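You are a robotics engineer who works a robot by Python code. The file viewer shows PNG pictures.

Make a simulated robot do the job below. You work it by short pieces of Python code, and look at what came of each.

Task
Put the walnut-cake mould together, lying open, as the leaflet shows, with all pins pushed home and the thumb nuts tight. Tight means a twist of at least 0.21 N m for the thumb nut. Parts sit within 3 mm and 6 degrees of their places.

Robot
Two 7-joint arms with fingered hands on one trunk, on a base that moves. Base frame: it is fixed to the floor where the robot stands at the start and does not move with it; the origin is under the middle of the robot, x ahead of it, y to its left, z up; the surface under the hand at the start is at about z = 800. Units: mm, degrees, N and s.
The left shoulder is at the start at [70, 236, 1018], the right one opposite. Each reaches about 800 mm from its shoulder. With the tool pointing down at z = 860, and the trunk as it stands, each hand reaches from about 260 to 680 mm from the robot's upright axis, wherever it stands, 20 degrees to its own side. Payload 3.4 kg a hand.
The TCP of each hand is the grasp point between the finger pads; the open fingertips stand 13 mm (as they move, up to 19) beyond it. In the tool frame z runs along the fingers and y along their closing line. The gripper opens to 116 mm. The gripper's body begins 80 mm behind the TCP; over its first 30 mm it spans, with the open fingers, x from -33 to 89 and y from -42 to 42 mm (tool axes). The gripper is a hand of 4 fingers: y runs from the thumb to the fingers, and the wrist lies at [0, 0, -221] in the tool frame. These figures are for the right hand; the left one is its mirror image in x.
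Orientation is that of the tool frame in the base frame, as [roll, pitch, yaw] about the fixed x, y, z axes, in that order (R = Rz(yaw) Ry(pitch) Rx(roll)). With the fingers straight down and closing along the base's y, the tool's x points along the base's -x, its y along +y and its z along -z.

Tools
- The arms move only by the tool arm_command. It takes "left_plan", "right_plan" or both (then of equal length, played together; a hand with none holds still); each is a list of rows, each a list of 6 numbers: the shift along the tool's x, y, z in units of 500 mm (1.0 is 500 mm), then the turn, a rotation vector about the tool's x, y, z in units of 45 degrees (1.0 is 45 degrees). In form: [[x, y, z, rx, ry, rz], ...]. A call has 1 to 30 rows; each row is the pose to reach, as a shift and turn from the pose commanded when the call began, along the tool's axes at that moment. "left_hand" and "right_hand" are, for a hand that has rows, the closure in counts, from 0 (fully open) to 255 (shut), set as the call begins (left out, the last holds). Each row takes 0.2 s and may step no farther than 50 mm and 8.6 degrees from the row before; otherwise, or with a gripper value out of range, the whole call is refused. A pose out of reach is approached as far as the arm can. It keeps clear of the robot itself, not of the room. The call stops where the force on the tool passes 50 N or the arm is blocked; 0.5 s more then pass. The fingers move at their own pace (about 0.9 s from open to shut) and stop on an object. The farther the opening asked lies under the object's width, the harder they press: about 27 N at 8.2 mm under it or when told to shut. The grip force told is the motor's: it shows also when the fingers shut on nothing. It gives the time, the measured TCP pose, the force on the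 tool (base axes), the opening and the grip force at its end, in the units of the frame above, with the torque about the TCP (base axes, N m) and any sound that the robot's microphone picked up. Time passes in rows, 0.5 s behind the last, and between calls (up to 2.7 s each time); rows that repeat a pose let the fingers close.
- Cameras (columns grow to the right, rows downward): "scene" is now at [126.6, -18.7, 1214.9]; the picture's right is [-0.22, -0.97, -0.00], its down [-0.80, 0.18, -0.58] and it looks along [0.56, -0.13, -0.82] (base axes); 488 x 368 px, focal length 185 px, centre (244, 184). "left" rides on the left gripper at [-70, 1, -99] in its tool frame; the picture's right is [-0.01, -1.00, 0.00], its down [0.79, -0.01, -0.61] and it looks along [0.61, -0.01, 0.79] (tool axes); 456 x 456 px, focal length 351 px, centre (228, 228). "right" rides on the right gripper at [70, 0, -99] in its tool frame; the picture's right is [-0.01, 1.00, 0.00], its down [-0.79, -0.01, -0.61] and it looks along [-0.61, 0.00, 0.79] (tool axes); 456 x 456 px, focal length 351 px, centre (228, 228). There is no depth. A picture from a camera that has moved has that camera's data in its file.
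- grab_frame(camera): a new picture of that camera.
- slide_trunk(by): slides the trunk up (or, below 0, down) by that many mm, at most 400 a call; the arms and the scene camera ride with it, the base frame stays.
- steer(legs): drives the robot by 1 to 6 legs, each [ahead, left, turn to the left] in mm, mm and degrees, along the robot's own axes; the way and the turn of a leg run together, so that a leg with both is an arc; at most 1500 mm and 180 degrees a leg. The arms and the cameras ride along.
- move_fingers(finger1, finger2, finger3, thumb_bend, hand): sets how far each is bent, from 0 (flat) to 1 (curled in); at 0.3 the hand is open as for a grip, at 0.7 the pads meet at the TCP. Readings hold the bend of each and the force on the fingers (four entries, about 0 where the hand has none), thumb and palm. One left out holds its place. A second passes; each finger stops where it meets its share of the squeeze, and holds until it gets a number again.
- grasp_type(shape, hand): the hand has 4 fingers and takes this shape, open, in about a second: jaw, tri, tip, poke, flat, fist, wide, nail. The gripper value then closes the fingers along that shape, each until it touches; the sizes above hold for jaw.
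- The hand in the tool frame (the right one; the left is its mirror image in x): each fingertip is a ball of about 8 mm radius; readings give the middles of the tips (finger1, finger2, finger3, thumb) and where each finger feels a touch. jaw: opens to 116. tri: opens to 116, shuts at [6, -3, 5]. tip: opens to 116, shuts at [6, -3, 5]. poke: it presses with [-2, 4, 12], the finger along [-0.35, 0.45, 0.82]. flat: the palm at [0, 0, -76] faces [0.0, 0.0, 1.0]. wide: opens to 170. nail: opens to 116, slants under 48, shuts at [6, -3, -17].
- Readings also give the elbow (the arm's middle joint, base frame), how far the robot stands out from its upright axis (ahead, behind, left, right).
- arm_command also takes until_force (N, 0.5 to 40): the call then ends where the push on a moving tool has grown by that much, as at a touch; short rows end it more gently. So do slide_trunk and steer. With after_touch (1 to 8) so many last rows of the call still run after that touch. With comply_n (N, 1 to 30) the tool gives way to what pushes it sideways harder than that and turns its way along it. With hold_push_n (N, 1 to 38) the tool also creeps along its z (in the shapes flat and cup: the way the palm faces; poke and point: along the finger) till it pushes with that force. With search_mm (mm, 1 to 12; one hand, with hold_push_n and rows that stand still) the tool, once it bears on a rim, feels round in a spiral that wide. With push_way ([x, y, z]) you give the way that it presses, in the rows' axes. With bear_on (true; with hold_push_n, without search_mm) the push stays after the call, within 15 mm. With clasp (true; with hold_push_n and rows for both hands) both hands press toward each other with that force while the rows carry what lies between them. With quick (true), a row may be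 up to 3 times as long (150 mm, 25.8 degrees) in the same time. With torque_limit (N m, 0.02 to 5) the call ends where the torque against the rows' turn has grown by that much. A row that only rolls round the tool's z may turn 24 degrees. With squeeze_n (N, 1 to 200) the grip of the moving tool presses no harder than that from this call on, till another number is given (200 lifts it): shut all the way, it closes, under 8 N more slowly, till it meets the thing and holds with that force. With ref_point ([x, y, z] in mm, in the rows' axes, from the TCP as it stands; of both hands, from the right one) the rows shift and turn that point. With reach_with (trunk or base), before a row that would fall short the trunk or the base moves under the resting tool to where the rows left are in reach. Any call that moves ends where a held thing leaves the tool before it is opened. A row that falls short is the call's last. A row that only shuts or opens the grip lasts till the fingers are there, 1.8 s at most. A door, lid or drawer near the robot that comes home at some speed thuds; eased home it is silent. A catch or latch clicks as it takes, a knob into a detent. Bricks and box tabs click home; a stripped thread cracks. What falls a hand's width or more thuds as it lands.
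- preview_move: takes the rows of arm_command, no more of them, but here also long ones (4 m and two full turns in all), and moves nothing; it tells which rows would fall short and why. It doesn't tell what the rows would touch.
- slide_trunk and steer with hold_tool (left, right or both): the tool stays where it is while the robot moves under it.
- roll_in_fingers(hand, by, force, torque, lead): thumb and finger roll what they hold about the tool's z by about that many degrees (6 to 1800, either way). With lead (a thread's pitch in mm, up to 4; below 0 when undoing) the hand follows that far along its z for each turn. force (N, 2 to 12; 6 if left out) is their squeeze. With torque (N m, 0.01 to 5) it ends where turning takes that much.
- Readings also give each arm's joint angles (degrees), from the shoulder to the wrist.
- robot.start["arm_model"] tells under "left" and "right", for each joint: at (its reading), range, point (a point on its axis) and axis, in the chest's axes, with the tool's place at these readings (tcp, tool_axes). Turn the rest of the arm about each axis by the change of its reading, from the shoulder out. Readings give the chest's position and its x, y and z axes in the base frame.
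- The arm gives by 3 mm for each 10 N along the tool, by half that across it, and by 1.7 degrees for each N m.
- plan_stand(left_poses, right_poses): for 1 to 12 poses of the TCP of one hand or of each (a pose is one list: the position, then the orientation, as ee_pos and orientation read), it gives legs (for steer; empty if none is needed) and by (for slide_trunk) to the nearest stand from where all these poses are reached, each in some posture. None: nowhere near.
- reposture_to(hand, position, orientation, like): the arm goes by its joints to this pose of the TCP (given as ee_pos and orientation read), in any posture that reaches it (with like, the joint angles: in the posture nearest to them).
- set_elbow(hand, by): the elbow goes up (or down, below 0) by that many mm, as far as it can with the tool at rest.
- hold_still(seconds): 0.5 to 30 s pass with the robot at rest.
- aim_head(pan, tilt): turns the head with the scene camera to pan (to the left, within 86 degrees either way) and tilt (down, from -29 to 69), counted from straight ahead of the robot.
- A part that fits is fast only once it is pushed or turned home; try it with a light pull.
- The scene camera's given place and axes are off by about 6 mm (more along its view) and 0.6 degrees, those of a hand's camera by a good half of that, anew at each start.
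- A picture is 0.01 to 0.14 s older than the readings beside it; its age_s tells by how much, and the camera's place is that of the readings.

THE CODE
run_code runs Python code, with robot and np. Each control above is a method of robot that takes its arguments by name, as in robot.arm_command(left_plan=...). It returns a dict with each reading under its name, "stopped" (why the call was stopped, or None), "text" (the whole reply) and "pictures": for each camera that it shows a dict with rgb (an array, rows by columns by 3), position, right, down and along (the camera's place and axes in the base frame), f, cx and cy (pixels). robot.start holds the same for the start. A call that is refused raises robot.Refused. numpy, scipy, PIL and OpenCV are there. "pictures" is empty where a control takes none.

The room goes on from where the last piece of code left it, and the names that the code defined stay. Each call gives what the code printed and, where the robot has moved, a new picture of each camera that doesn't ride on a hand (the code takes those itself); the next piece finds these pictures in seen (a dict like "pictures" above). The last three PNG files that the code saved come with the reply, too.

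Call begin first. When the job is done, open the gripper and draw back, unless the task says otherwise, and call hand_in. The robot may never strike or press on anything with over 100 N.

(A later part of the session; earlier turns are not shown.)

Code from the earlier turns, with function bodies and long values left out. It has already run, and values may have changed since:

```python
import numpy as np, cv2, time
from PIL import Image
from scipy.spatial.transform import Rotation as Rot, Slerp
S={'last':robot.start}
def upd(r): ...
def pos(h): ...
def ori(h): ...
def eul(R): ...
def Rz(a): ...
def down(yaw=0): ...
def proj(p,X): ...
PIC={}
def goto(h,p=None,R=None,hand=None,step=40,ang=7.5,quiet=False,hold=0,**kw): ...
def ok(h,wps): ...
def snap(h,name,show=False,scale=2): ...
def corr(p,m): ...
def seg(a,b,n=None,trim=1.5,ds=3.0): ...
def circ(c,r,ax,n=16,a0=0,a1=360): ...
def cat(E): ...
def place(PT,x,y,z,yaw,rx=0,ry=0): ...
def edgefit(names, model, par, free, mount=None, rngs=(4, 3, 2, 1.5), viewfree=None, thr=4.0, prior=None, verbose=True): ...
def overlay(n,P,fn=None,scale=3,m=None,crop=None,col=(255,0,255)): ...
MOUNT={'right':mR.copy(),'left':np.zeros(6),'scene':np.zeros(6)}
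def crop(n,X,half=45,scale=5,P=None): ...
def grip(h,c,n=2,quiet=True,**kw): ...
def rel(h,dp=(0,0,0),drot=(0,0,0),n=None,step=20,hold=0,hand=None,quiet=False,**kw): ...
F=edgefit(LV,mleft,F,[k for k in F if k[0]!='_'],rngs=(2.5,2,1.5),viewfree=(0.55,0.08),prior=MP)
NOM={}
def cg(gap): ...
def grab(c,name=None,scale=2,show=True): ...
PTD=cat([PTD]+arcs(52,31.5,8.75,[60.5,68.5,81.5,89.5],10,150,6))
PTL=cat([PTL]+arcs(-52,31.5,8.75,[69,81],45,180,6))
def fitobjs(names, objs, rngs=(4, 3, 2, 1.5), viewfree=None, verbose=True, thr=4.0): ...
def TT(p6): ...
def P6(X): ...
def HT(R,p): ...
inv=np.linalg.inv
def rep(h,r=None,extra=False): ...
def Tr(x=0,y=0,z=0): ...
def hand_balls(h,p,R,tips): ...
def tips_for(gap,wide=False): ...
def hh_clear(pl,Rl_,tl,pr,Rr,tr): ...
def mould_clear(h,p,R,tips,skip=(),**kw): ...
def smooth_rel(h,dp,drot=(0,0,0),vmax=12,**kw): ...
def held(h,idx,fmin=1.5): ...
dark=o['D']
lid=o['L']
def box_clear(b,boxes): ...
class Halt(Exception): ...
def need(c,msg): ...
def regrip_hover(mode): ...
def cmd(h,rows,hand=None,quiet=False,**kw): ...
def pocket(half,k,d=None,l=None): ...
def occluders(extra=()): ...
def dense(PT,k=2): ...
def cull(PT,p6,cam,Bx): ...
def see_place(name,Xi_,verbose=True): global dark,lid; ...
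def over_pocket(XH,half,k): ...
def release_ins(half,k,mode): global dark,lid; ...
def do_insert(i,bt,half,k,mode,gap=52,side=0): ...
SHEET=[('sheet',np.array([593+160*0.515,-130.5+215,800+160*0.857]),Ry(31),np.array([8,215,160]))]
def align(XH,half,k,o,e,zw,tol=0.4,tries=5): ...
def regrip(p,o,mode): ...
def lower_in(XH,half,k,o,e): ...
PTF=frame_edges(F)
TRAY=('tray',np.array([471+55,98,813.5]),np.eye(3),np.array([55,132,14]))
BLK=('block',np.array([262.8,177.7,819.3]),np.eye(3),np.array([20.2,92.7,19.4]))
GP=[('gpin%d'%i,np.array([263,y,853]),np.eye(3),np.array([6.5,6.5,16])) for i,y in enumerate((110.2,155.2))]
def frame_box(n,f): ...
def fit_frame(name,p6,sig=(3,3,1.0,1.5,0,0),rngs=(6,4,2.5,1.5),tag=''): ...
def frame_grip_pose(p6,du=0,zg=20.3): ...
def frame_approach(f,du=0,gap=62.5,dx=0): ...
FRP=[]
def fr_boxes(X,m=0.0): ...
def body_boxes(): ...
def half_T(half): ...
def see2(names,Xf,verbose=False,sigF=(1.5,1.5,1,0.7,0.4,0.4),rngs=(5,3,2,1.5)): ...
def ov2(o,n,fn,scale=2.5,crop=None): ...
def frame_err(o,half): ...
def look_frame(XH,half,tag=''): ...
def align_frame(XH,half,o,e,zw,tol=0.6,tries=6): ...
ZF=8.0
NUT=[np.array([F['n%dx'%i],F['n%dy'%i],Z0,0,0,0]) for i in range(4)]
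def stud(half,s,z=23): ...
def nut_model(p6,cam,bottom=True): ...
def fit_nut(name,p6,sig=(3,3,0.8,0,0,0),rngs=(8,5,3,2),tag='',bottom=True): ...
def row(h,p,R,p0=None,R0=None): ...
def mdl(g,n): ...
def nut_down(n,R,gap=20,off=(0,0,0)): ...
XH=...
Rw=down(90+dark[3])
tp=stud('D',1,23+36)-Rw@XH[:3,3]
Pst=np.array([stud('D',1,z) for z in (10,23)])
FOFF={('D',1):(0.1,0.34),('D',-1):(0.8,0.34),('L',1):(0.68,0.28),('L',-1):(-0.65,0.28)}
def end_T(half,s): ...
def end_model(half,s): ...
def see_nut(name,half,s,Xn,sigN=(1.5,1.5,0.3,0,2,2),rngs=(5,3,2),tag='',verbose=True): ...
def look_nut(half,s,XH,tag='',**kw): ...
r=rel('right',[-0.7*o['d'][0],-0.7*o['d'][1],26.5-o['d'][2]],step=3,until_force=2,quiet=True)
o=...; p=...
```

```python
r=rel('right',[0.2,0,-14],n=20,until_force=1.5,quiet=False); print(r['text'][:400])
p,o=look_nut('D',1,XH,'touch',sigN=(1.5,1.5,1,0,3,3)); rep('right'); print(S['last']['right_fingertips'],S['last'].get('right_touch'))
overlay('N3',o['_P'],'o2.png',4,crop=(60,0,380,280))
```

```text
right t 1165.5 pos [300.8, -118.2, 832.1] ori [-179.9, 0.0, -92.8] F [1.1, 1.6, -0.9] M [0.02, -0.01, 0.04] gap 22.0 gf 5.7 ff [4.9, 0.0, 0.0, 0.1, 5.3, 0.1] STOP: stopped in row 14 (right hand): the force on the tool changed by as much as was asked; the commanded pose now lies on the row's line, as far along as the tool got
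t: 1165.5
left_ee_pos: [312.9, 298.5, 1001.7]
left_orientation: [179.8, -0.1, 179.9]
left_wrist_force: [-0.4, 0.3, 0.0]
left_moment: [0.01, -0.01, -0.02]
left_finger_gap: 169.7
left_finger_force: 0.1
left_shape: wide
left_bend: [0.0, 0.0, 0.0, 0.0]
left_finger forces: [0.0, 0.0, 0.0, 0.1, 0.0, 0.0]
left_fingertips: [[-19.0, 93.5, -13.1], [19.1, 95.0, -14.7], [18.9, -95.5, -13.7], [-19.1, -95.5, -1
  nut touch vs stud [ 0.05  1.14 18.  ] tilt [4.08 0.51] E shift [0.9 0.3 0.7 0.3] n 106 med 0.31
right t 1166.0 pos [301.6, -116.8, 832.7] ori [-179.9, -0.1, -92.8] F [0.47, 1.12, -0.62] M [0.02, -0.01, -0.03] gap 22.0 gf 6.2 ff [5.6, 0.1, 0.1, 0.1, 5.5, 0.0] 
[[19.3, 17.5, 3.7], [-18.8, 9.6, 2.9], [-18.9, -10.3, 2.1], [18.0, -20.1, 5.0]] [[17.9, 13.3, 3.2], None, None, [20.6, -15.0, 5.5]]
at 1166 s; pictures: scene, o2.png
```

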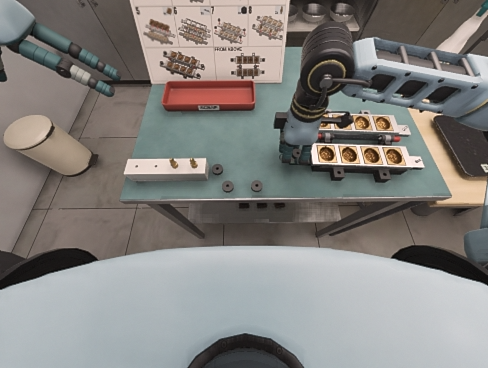

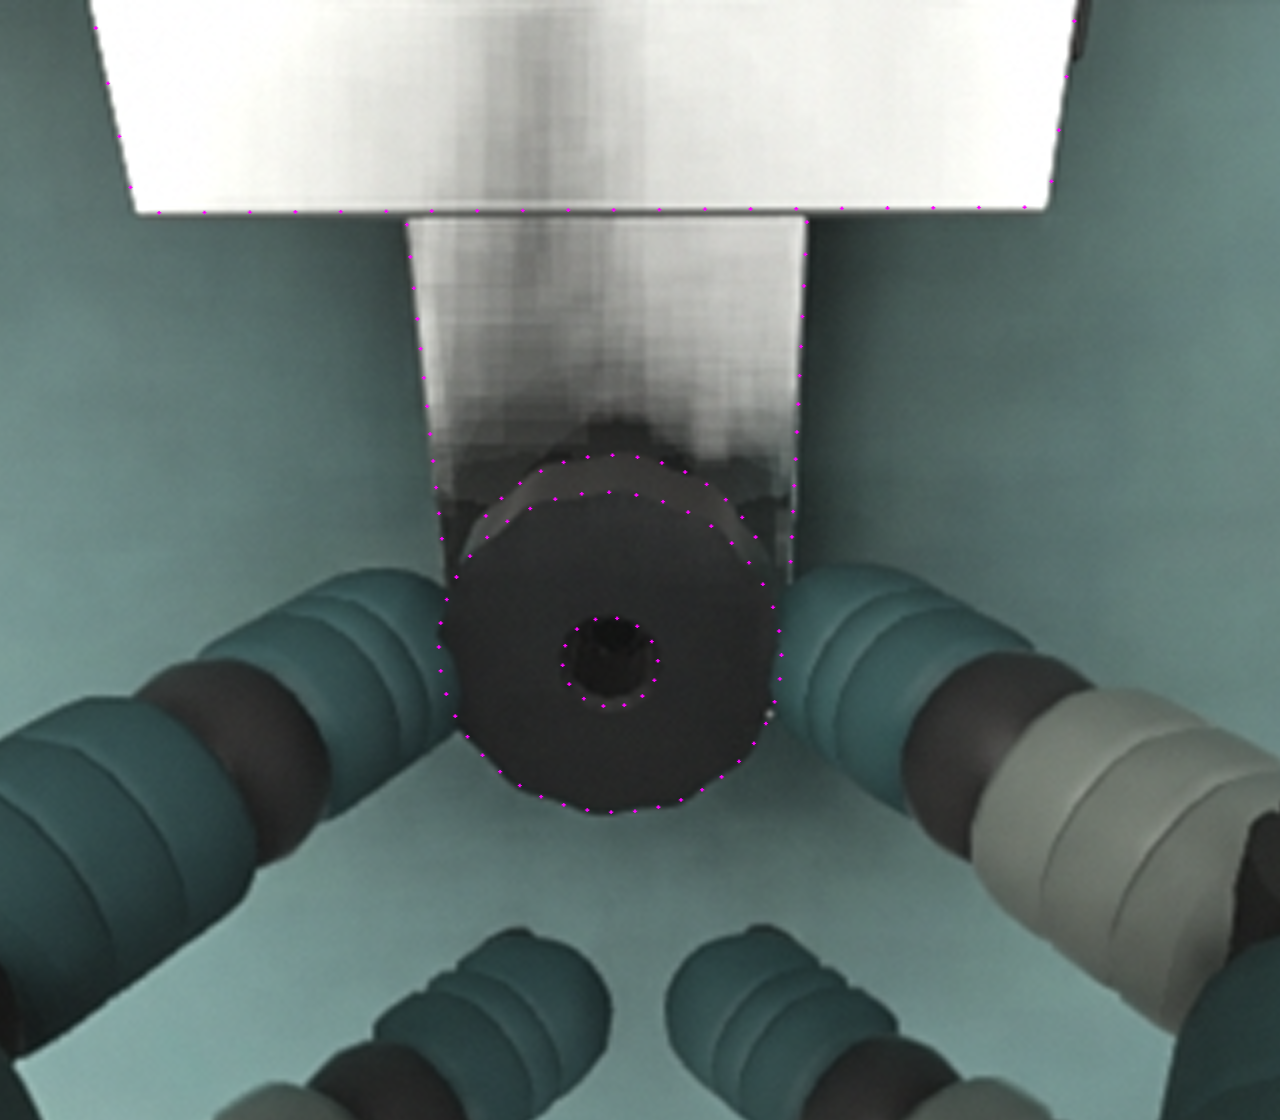

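```python
def look_pose(h,target,az,el,dist,aim=0):
    # camera at azimuth az (direction from target), elevation el; aim: extra degrees of downward pitch
    d=np.array([np.cos(np.radians(az))*np.cos(np.radians(el)),np.sin(np.radians(az))*np.cos(np.radians(el)),np.sin(np.radians(el))])
    cam=np.array(target)+dist*d; e2=np.radians(el+aim)
    al=-np.array([np.cos(np.radians(az))*np.cos(e2),np.sin(np.radians(az))*np.cos(e2),np.sin(e2)])
    rt=np.cross(al,[0,0,1.]); rt/=np.linalg.norm(rt); dn=np.cross(al,rt)
    # camera hangs on the upper/outer side of the hand: picture down points away from the fingers' side
    C=np.column_stack([-rt,-dn,al]); t,Rm=NOM[h]; R=C@Rm.T
    return cam-R@t,R
tg=stud('D',1,20)
for az in (45,60,75,105,120,135):
    for el,aim in ((14,8),(20,10)):
        P_,R_=look_pose('left',tg,az,el,235,aim)
        b=hand_balls('left',P_,R_,tips_for(0,True))
        print(az,el,P_,eul(R_),'minz',(b[:,2]-b[:,3]).min().round(),'hh',round(hh_clear(P_,R_,tips_for(0,True),pos('right'),ori('right'),S['last']['right_fingertips'])),box_clear(b,[BLK,TRAY]+GP+SHEET),ok('left',[(np.array([340,200,990]),down(45)),(P_+[0,0,80],R_),(P_,R_)])[:90])
```

```text
45 14 [383.48 -53.78 827.54] [-179.7   -30.64 -135.6 ] minz 821.0 hh 62 {} every row is in reach
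45 20 [384.03 -53.23 836.13] [-179.79  -22.64 -135.56] minz 832.0 hh 56 {} every row is in reach
60 14 [359.12 -35.26 827.54] [-179.7   -30.64 -120.6 ] minz 821.0 hh 58 {} every row is in reach
60 20 [359.51 -34.59 836.13] [-179.79  -22.64 -120.56] minz 832.0 hh 54 {} every row is in reach
75 14 [330.81 -23.68 827.54] [-179.7   -30.64 -105.6 ] minz 821.0 hh 58 {} every row is in reach
75 20 [331.01 -22.93 836.13] [-179.79  -22.64 -105.56] minz 832.0 hh 54 {} every row is in reach
105 14 [270.14 -23.94 827.54] [-179.7   -30.64  -75.6 ] minz 821.0 hh 59 {'gpin0': 6.4} every row is in reach
105 20 [269.94 -23.19 836.13] [-179.79  -22.64  -75.56] minz 832.0 hh 54 {} every row is in reach
120 14 [241.93 -35.77 827.54] [-179.7   -30.64  -60.6 ] minz 821.0 hh 60 {} every row is in reach
120 20 [241.54 -35.09 836.13] [-179.79  -22.64  -60.56] minz 832.0 hh 55 {} every row is in reach
135 14 [217.73 -54.5  827.54] [-179.7   -30.64  -45.6 ] minz 821.0 hh 61 {} every row is in reach
135 20 [217.18 -53.95 836.13] [-179.79  -22.64  -45.56] minz 832.0 hh 54 {} every row is in reach
at 1166 s; pictures: scene
```

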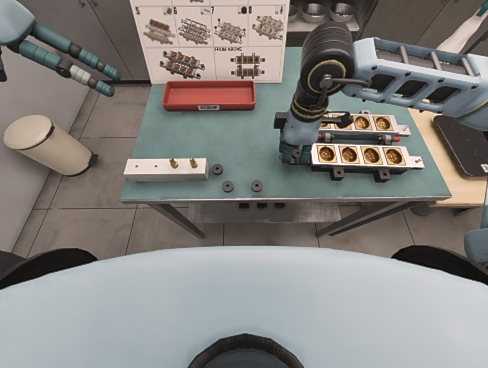

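```python
P_,R_=look_pose('left',tg,52,12,235,10)
print(P_,mould_clear('left',P_,R_,tips_for(0,True),frames=True),(lambda b:(b[:,2]-b[:,3]).min())(hand_balls('left',P_,R_,tips_for(0,True))))
goto('left',[340,200,990],down(45),quiet=True); goto('left',P_+[15,20,90],R_,quiet=True); goto('left',P_,R_,step=12,until_force=3)
pl=snap('left','N3l'); u,v=proj(corr(pl,MOUNT['left']),tg); print(u,v)
Image.fromarray(overlay('N3l',None,None,2)[::-1,::-1]).save('o1.png')
def side(name,X,fn,half=50,scale=10,P=None,gain=1.0):
    im=crop(name,X,half,scale,P)[::-1,::-1].astype(float); im=255*(im/255)**(1/gain); Image.fromarray(im.astype(np.uint8)).save(fn)
side('N3l',tg,'o2.png',gain=1.5)
```

```text
[373.85 -42.89 819.55] {} 812.626740867329
left t 1174.0 pos [373.1, -44.4, 819.6] ori [-179.7, -30.4, -128.4] F [-0.5, -0.1, 0.6] M [-0.01, 0.02, 0.0] gap 169.7 gf 0.0 ff [0.0, 0.1, 0.0, 0.0, 0.1, 0.0] 
227.27542816307974 289.2206471451278
at 1175 s; pictures: scene, o1.png, o2.png
```

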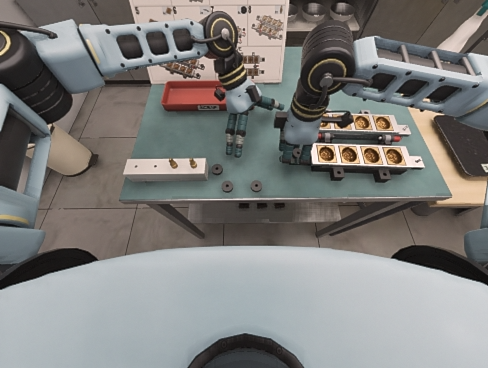

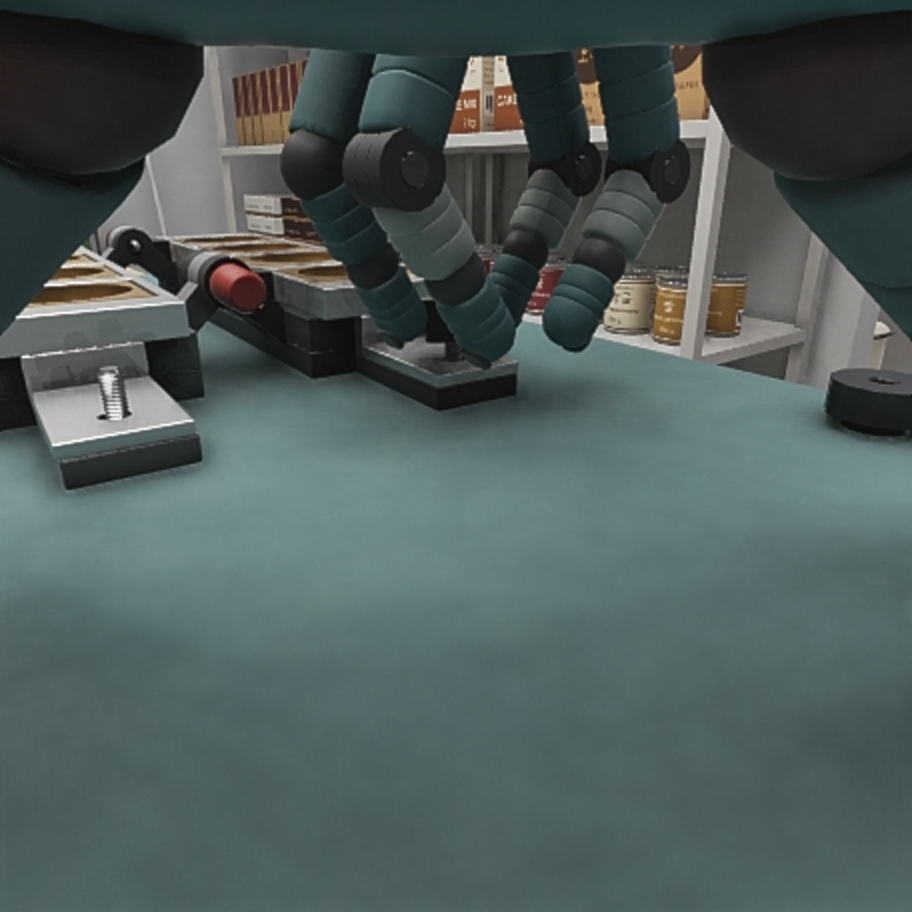

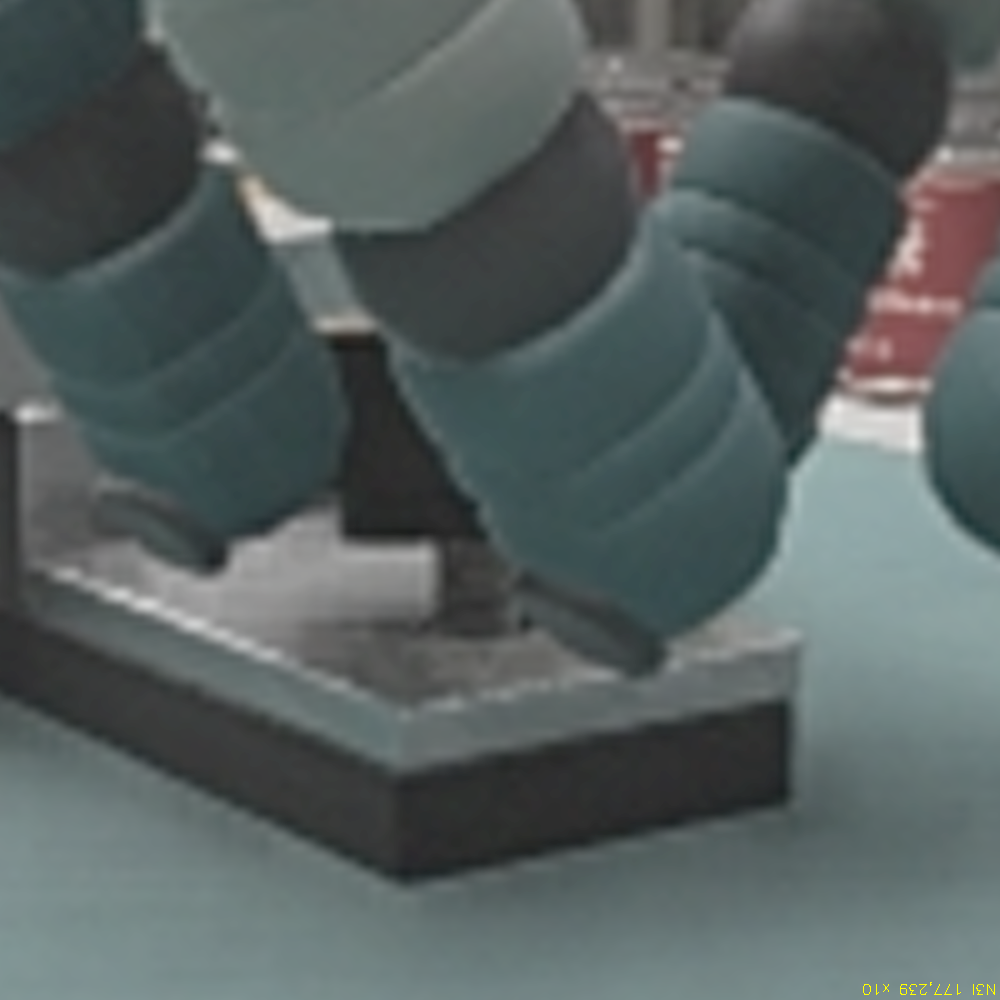

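```python
def mdl(g,n):
    cam=corr(PIC[n],MOUNT[PIC[n]['cam']])['position']; E=[]
    for i in {'N3l':(3,),'F4l':(3,),'N3':(2,)}[n]:
        c=np.array([g['x%d'%i],g['y%d'%i],g['z']]); a=np.degrees(np.arctan2(*(cam-NUT[i][:3])[[1,0]]))
        E+=[circ(c+[0,0,g['nh']],g['nr'],'z',60),circ(c+[0,0,g['nb']],g['nr'],'z',24,a-55,a+60)]
        if n=='N3l': E+=[circ(c,g['cr'],'z',14,a-70,a+80)]
        else: E+=[circ(c+[0,0,g['nh']],g['nri'],'z',16)]
    return cat(E)
par={'nh':12.4,'nb':2.4,'nr':13.7,'nri':3.8,'z':799.75,'cr':8,'x3':223.2,'y3':-34.9}
side('N3l',np.array([223.2,-34.9,806]),'o1.png',half=35,scale=14,gain=1.6,P=mdl(par,'N3l')[0])
side('N3l',stud('L',1,15),'o2.png',half=35,scale=14,gain=1.0,P=np.array([stud('L',1,z) for z in (10,15,20,21,22,23,24,25)]))
```

```text
at 1175 s; pictures: o1.png, o2.png
```

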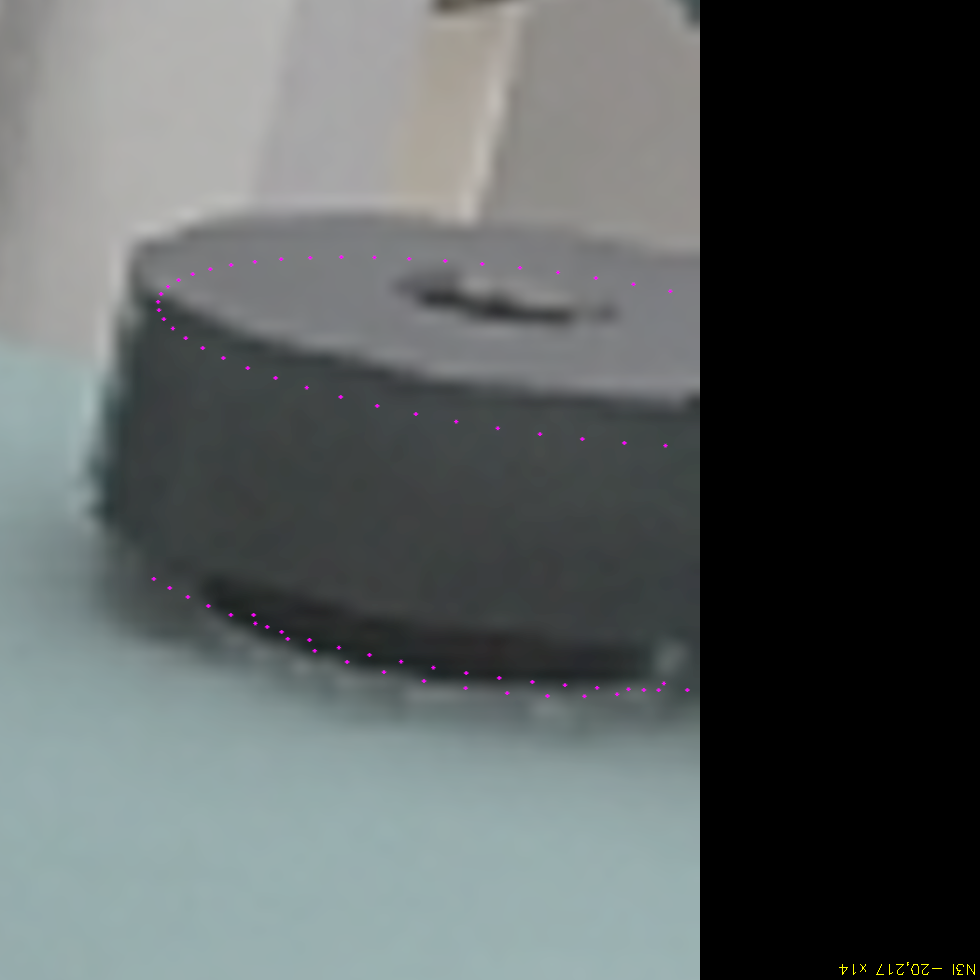

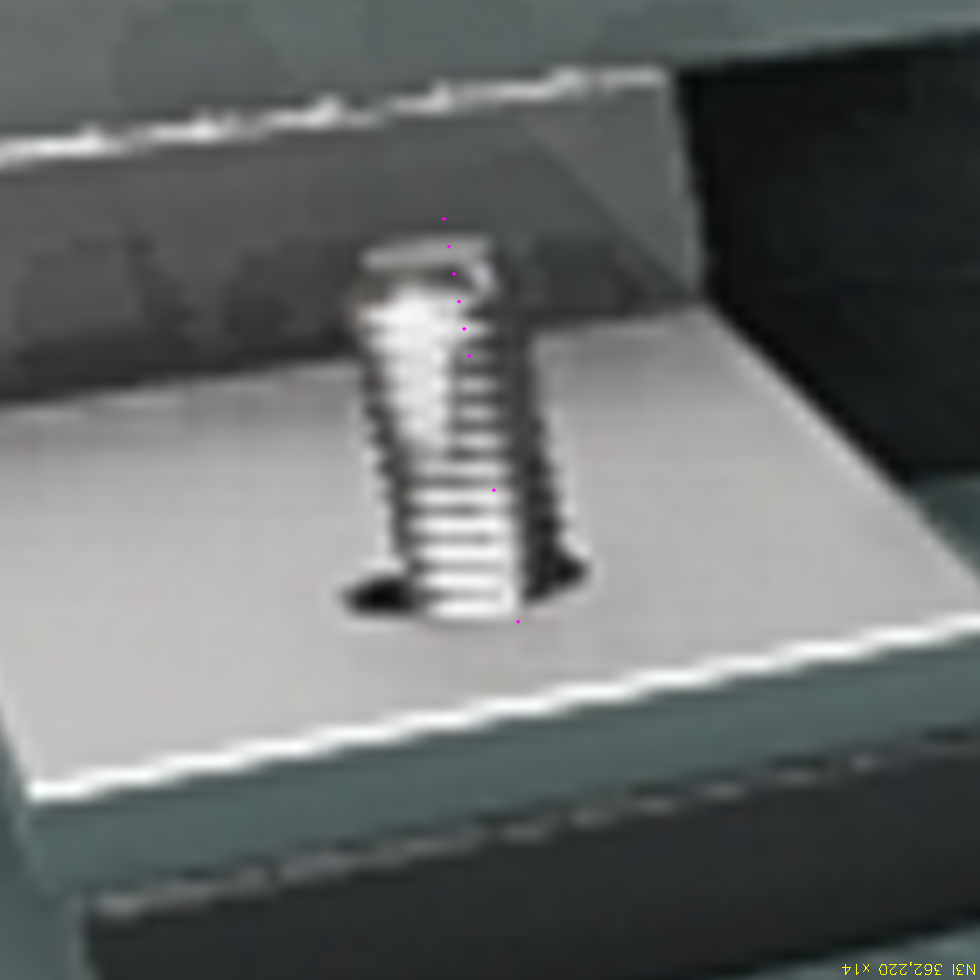

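```python
def mould_pts(cam):
    Bm=occluders()+body_boxes()
    for hf in FRP: Bm+=fr_boxes(half_T(hf)@Tr(0,0,ZF),0.8)
    E=[place(cull(PTD,dark,cam,Bm),*dark),place(cull(PTL,lid,cam,Bm),*lid)]
    for hf in FRP:
        Xo=half_T(hf)@Tr(0,0,ZF); E.append(place(cull(PTF,P6(Xo),cam,fr_boxes(Xo,-0.3)+occluders()[-4:]),*P6(Xo)))
    return cat(E)
MP={}
for n in ('N3l','F4l'):
    P,Tn=mould_pts(corr(PIC[n],MOUNT['left'])['position']); k=(P[:,1]>-200)&(np.hypot(P[:,0]-301,P[:,1]+137)>(40 if n=='N3l' else 0)); MP[n]=(P[k],Tn[k])
def mdl(g,n):
    cam=corr(PIC[n],MOUNT[PIC[n]['cam']])['position']; E=[MP[n]]
    c=np.array([g['x3'],g['y3'],g['z']]); a=np.degrees(np.arctan2(*(cam-c)[[1,0]]))
    E+=[circ(c+[0,0,g['nh']],g['nr'],'z',60),circ(c+[0,0,g['nb']],g['nr'],'z',24,a-55,a+60)]
    if n=='N3l': E+=[circ(c,g['cr'],'z',14,a-70,a+80),seg(c+g['cr']*Rz(a-90)[:,0]+[0,0,-1.2],c+g['cr']*Rz(a-90)[:,0]+[0,0,2.6],4),seg(c+g['nr']*Rz(a-90)[:,0]+[0,0,3],c+g['nr']*Rz(a-90)[:,0]+[0,0,12],6)]
    else: E+=[circ(c+[0,0,g['nh']],g['nri'],'z',16)]
    return cat(E)
par={'nh':13,'nb':3.3,'nr':13.7,'nri':3.8,'z':799.9,'cr':9,'x3':223.2,'y3':-34.5}
g=edgefit(['N3l','F4l'],mdl,par,list(par),rngs=(4,3,2,1.5),viewfree=(0.7,0.1),thr=2.0,prior={'z':(799.9,0.2)}); print(g['_views'])
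im=overlay('N3l',mdl(g,'N3l')[0],None,14,m=MOUNT['left']+g['_views'][0],crop=(0,225,60,285))[::-1,::-1]; Image.fromarray((255*(im/255.)**0.6).astype(np.uint8)).save('o1.png')
overlay('F4l',mdl(g,'F4l')[0],'o2.png',10,m=MOUNT['left']+g['_views'][1],crop=(0,55,95,145))
```

```text
fit: n 360 med 0.23 rms 0.53 {'nh': 13.88, 'nb': 2.3, 'nr': 13.56, 'nri': 3.88, 'z': 799.46, 'cr': 8.32, 'x3': 222.99, 'y3': -35.18}
[[-1.59 -0.17  0.46  0.18  0.02 -0.15]
 [ 0.02  0.7   0.81 -0.02 -0.01 -0.05]]
at 1175 s; pictures: o1.png, o2.png
```

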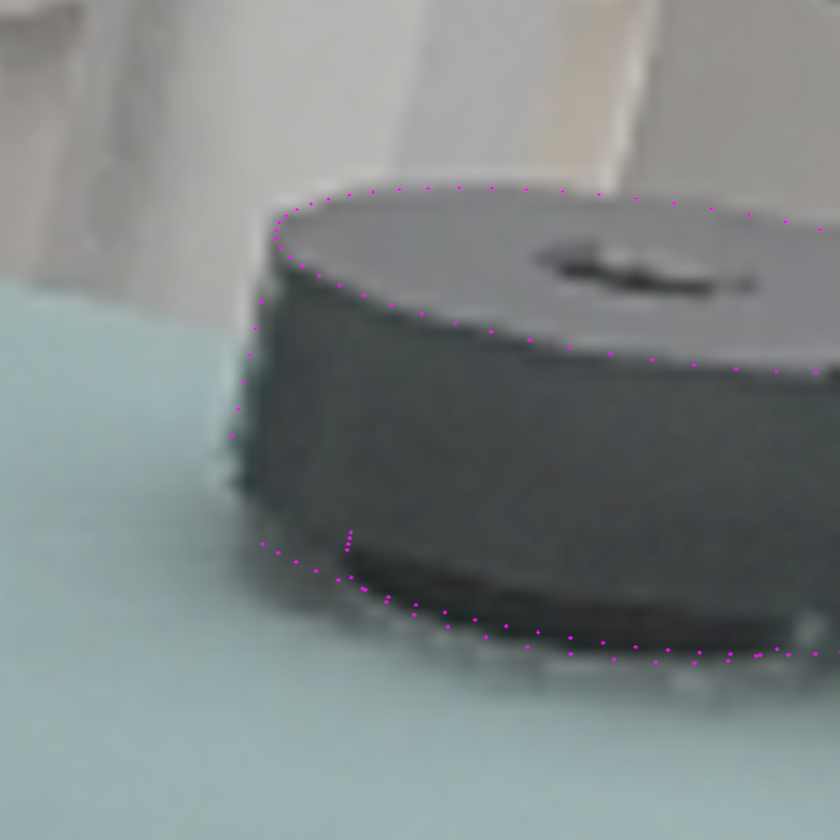

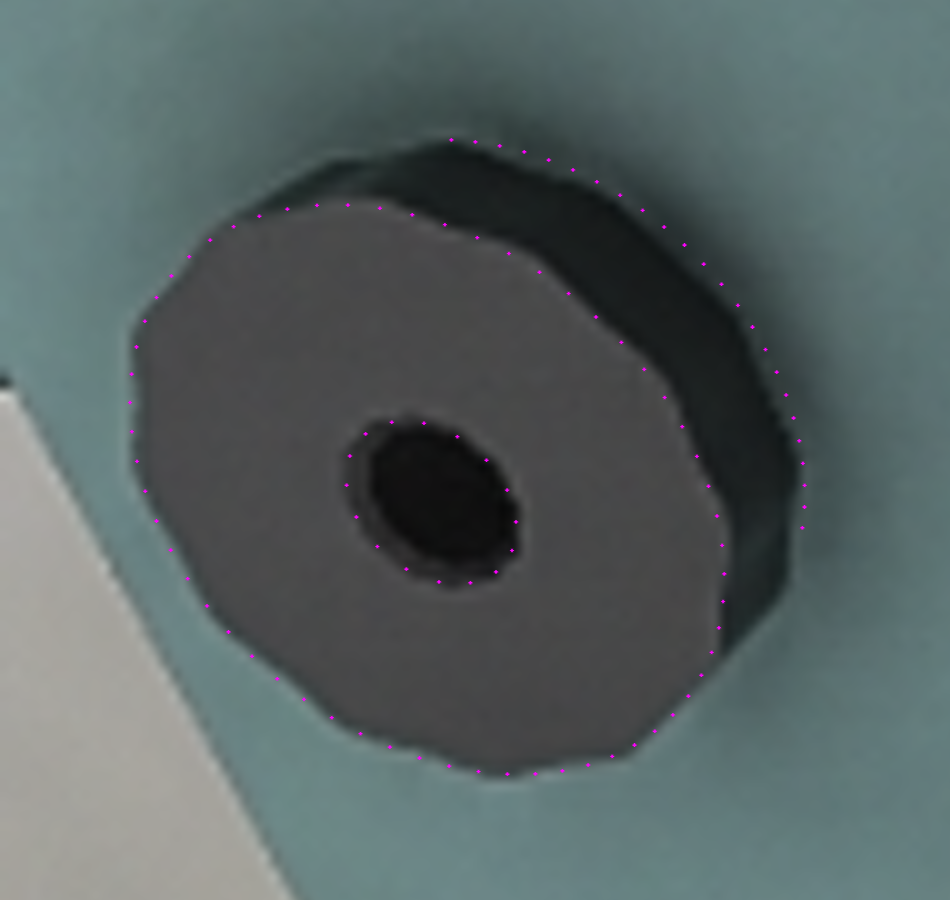

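```python
F['nh'],F['nb'],F['nr'],F['nri']=13.8,4.0,13.55,3.8
def nut_model(p6,cam,bottom=True):
    E=[circ([0,0,F['nh']],F['nr'],'z',42),circ([0,0,F['nh']],F['nri'],'z',14)]
    cl=(inv(TT(p6))@np.append(cam,1))[:3]; a=np.degrees(np.arctan2(cl[1],cl[0]))
    if bottom: E.append(circ([0,0,F['nb']],F['nr'],'z',14,a-55,a+63))
    return cat(E)
NUT[3][:2]=[223,-35]; NUT[0][:2]=[269.8,61.0]; NUT[2][:2]=[222.9,34.3]
o=fit_nut('N1',np.array([274.6,-29.5,799.9,0,0,0]),sig=(3,3,1.5,0,0,0),tag='down(old pic)',rngs=(5,3,2)); p=PIC['N1']; print((inv(HT(p['R'],p['tcp']))@TT(o['N']))[:3,3])
p=PIC['N2']; o=fit_nut('N2',np.array([275.7,-29.8,807.8,0,0,0]),sig=(2,2,1.0,0,3,3),tag='lifted(old pic)',rngs=(5,3,2)); XH=inv(HT(p['R'],p['tcp']))@TT(o['N']); print(XH[:3,3],XH[:3,2])
def see_nut(name,half,s,Xn,sigN=(1.5,1.5,0.3,0,2,2),rngs=(5,3,2),tag='',verbose=True):
    p=PIC[name]; cam=corr(p,MOUNT[p['cam']])['position']; XE=end_T(half,s); e6=P6(XE)
    ax=Xn[:3,2]; n6=np.array([*Xn[:3,3],0,-np.degrees(np.arcsin(ax[1])),np.degrees(np.arcsin(ax[0]))])
    Bx=[(Xn[:3,3]+9*ax,Rz(a),(15,6.2,5.8)) for a in (0,45,90,135)]+[((XE@[0,-45,25,1])[:3],XE[:3,:3],(29.2,10.5,5.6))]
    o=fitobjs([name],{'E':(cull(end_model(half,s),e6,cam,Bx),e6,(1.5,1.5,0.4,0.4,0,0)),'N':(nut_model(n6,cam),n6,sigN)},rngs=rngs,verbose=False,thr=2.5)
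    o['d']=o['N'][:3]-o['E'][:3]; o['dh']=(TT(o['N'])@[0,0,9,1])[:3]-o['E'][:3]
    if verbose: print('  nut',tag,'vs stud',o['d'],'head',o['dh'][:2],'tilt',o['N'][4:],'E shift',(o['E']-e6)[:4].round(1),'n',o['_n'],'med %.2f'%o['_med'])
    return o
p,o=look_nut('D',1,XH,'touch',sigN=(1.5,1.5,0.6,0,3,3)); rep('right'); overlay('N3',o['_P'],'o2.png',4,crop=(60,0,380,280))
```

```text
nut down(old pic) [274.54 -29.59 799.44   0.     0.     0.  ] shift [-0.1 -0.1 -0.5  0.   0.   0. ] n 60 / 70 med 0.45 
[20.48  0.86 13.85]
  nut lifted(old pic) [275.61 -29.7  806.95   0.     0.85  -0.37] shift [-0.1  0.1 -0.9  0.   0.8 -0.4] n 57 / 58 med 0.43 
[20.79 -0.94 14.18] [ 0.01  0.01 -1.  ]
  nut touch vs stud [ 0.07 -0.37 17.93] head [ 0.08 -1.96] tilt [10.18  0.09] E shift [ 0.4 -0.1 -0.4  0.3] n 97 med 0.28
right t 1175.2 pos [300.8, -117.7, 832.0] ori [-179.9, 0.0, -92.8] F [-0.32, 0.48, -0.39] M [0.0, 0.02, 0.0] gap 23.5 gf 2.8 ff [3.0, 0.1, 0.1, 0.0, 2.6, 0.0]
at 1175 s; pictures: scene, o2.png
```

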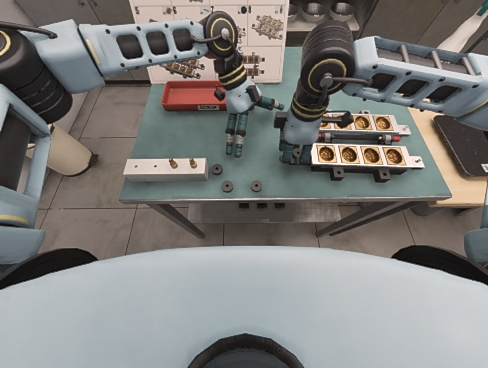

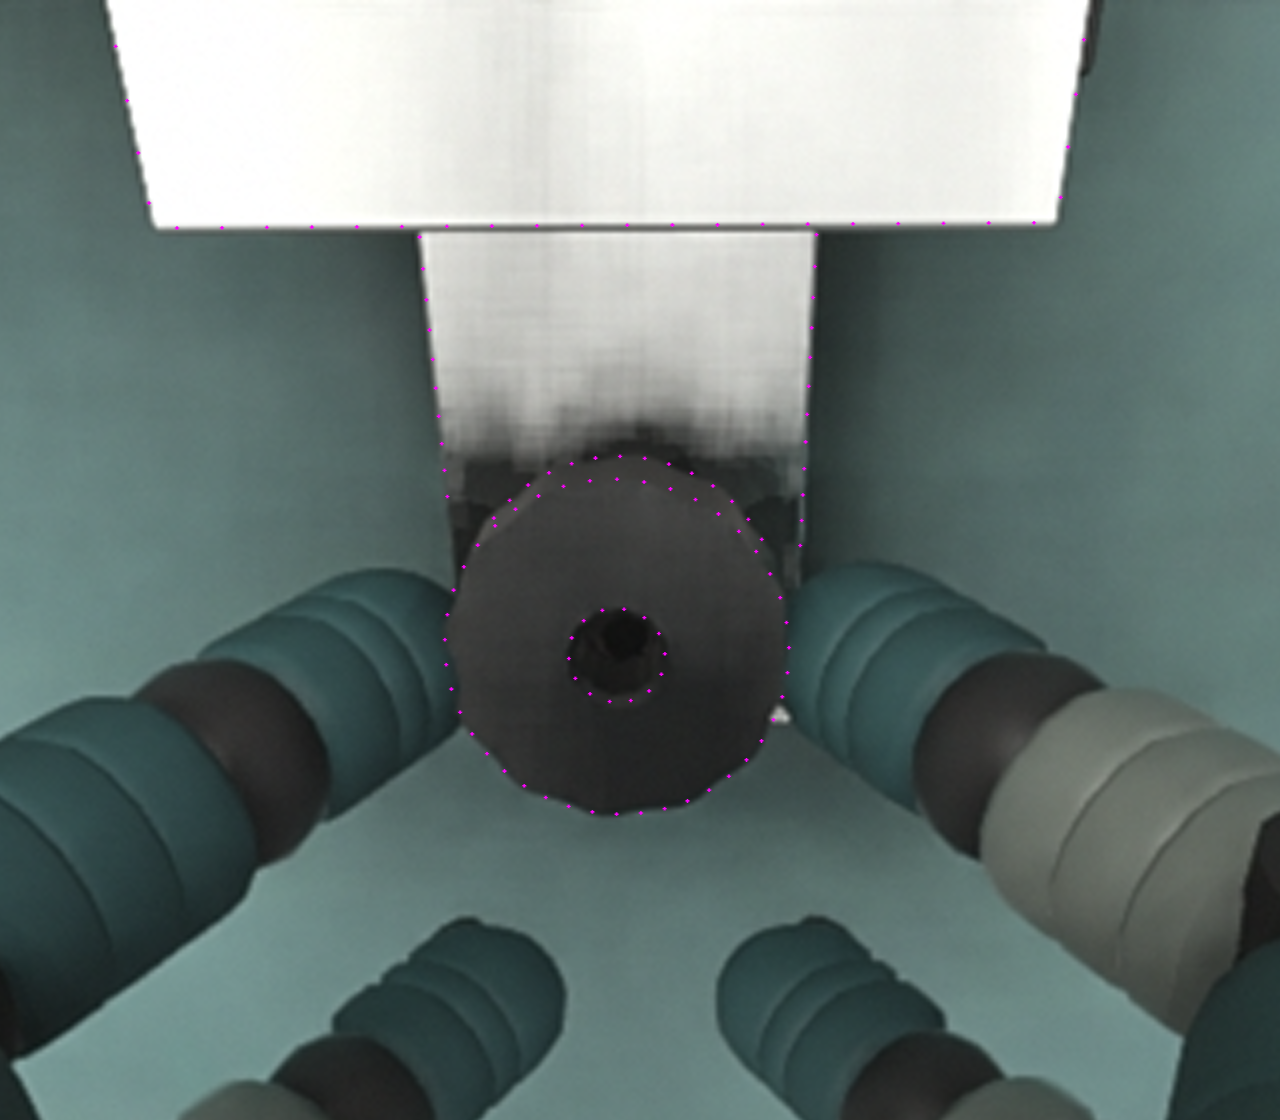

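```python
r=rel('right',[0,1.5,0],n=3,hand=cg(14),squeeze_n=6,hold=2)
p,o=look_nut('D',1,XH,'straightened',sigN=(1.5,1.5,0.6,0,4,4)); rep('right'); overlay('N3',o['_P'],'o2.png',4,crop=(60,0,380,280))
grab('left','N3l',show=False); side('N3l',tg,'o1.png',gain=1.5)
```

```text
right t 1177.0 pos [300.6, -115.6, 832.7] ori [-179.9, 0.0, -92.8] F [-0.04, -0.26, -0.28] M [-0.04, -0.01, 0.01] gap 23.5 gf 3.1 ff [2.3, 0.0, 0.0, 0.1, 2.2, 0.1] 
  nut straightened vs stud [-0.03 -0.13 18.18] head [-0.01  0.16] tilt [-1.86  0.13] E shift [0.2 0.4 0.1 0.2] n 99 med 0.22
right t 1177.6 pos [300.5, -115.5, 832.7] ori [-179.9, 0.0, -92.8] F [0.09, -0.92, -1.32] M [0.02, -0.01, -0.03] gap 23.5 gf 3.0 ff [2.5, 0.0, 0.1, 0.0, 2.2, 0.1]
at 1178 s; pictures: scene, o2.png, o1.png
```

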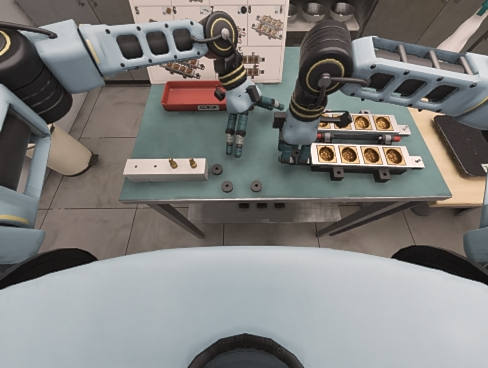

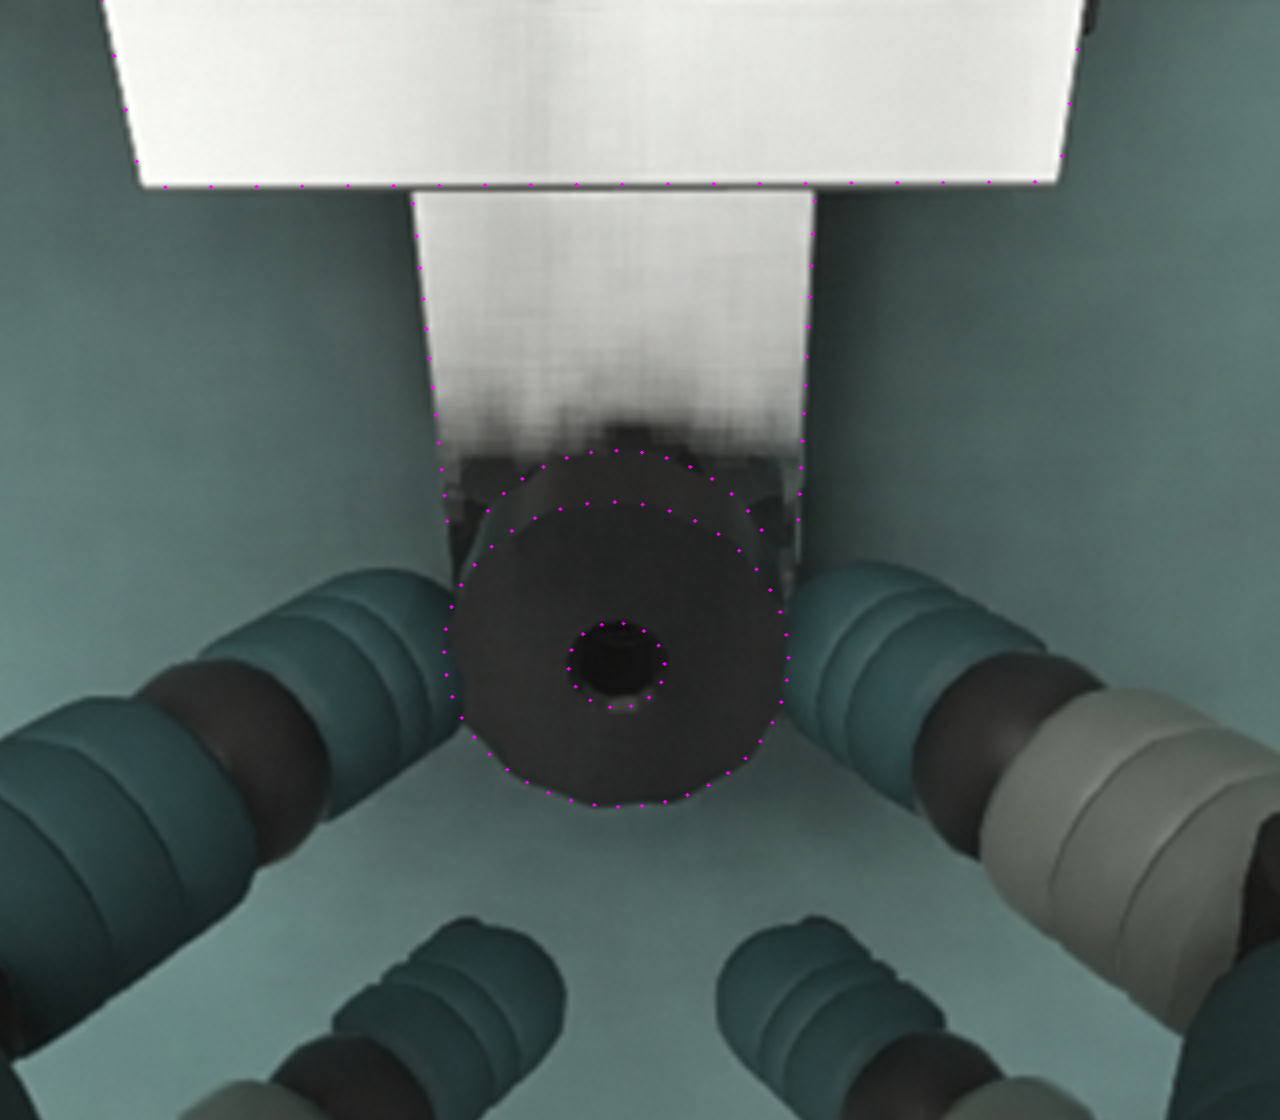

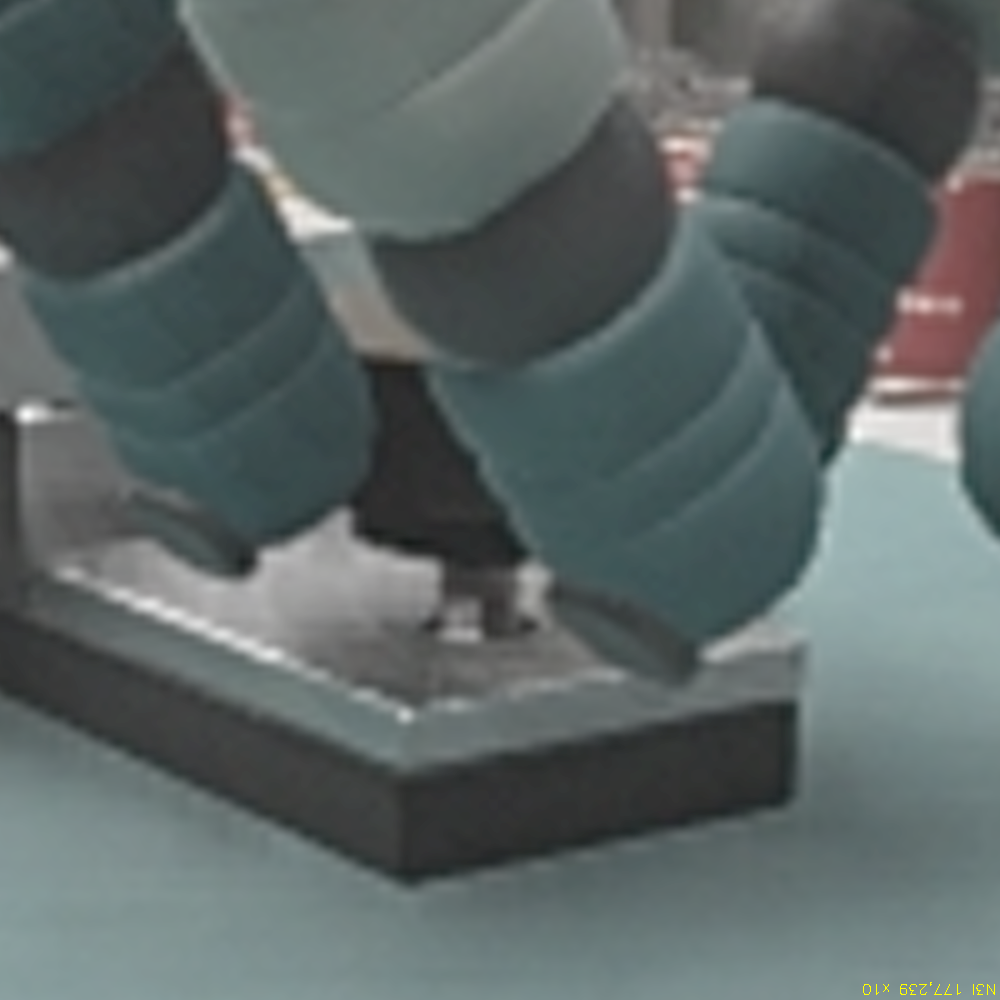

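```python
def turn(h,ang,rp,feed=0.0,step=8.0,hold=0,hand=None,quiet=True,**kw):
    n=max(1,int(np.ceil(abs(ang)/step)))
    rows=[[0.,0.,float(feed*i/n/500),0.,0.,float(ang*i/n/45)] for i in range(1,n+1)]
    return cmd(h,rows+[rows[-1]]*hold,hand,quiet,ref_point=[float(v) for v in rp],**kw)
def nut_torque(h,rp,n=1):
    out=[]
    for k in range(n):
        if n>1 or k: upd(robot.hold_still(seconds=0.5))
        L=S['last']; Fv=np.array(L.get(h+'_mean force',L[h+'_wrist_force'])); M=np.array(L[h+'_moment'])
        out.append([*Fv,(M-np.cross(ori(h)@np.array(rp)/1000,Fv))[2]])
    return np.mean(out,0)
rp=(inv(HT(p['R'],p['tcp']))@np.array([*o['E'][:2],p['tcp'][2],1]))[:3]; print('axis in tool',rp)
r=rel('right',[0,0,-2.5],n=5,until_force=2,quiet=False)
print(nut_torque('right',rp,2))
r=turn('right',55,rp,feed=0.15,step=5,torque_limit=0.15,quiet=False,hold=2); print(r['right_fingertips'],r.get('right_touch'))
print(nut_torque('right',rp,2))
p=snap('right','N3'); overlay('N3',None,'o2.png',4,crop=(60,0,380,280))
grab('left','N3l',show=False); side('N3l',tg,'o1.png',gain=1.5)
```

```text
axis in tool [21.02 -0.98  0.01]
right t 1178.9 pos [301.1, -115.9, 829.5] ori [-179.9, 0.0, -92.8] F [1.5, -1.2, 0.5] M [0.02, 0.01, 0.01] gap 23.4 gf 3.1 ff [2.2, 0.1, 0.1, 0.1, 2.9, 0.0] 
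[ 0.89 -1.22  0.05 -0.01]
right t 1182.8 pos [319.6, -123.9, 829.5] ori [-179.9, 0.3, -148.1] F [2.89, 1.62, -2.07] M [0.08, -0.08, 0.04] gap 22.7 gf 6.2 ff [5.0, 0.0, 0.1, 0.1, 5.1, 0.0] 
[[19.8, 17.4, 4.2], [-19.5, 11.2, 1.4], [-18.7, -9.5, 1.7], [18.4, -19.8, 3.7]] [[21.1, 12.3, 3.8], None, None, [20.0, -14.0, 4.8]]
[ 3.    2.5  -1.92  0.02]
at 1184 s; pictures: scene, o2.png, o1.png
```

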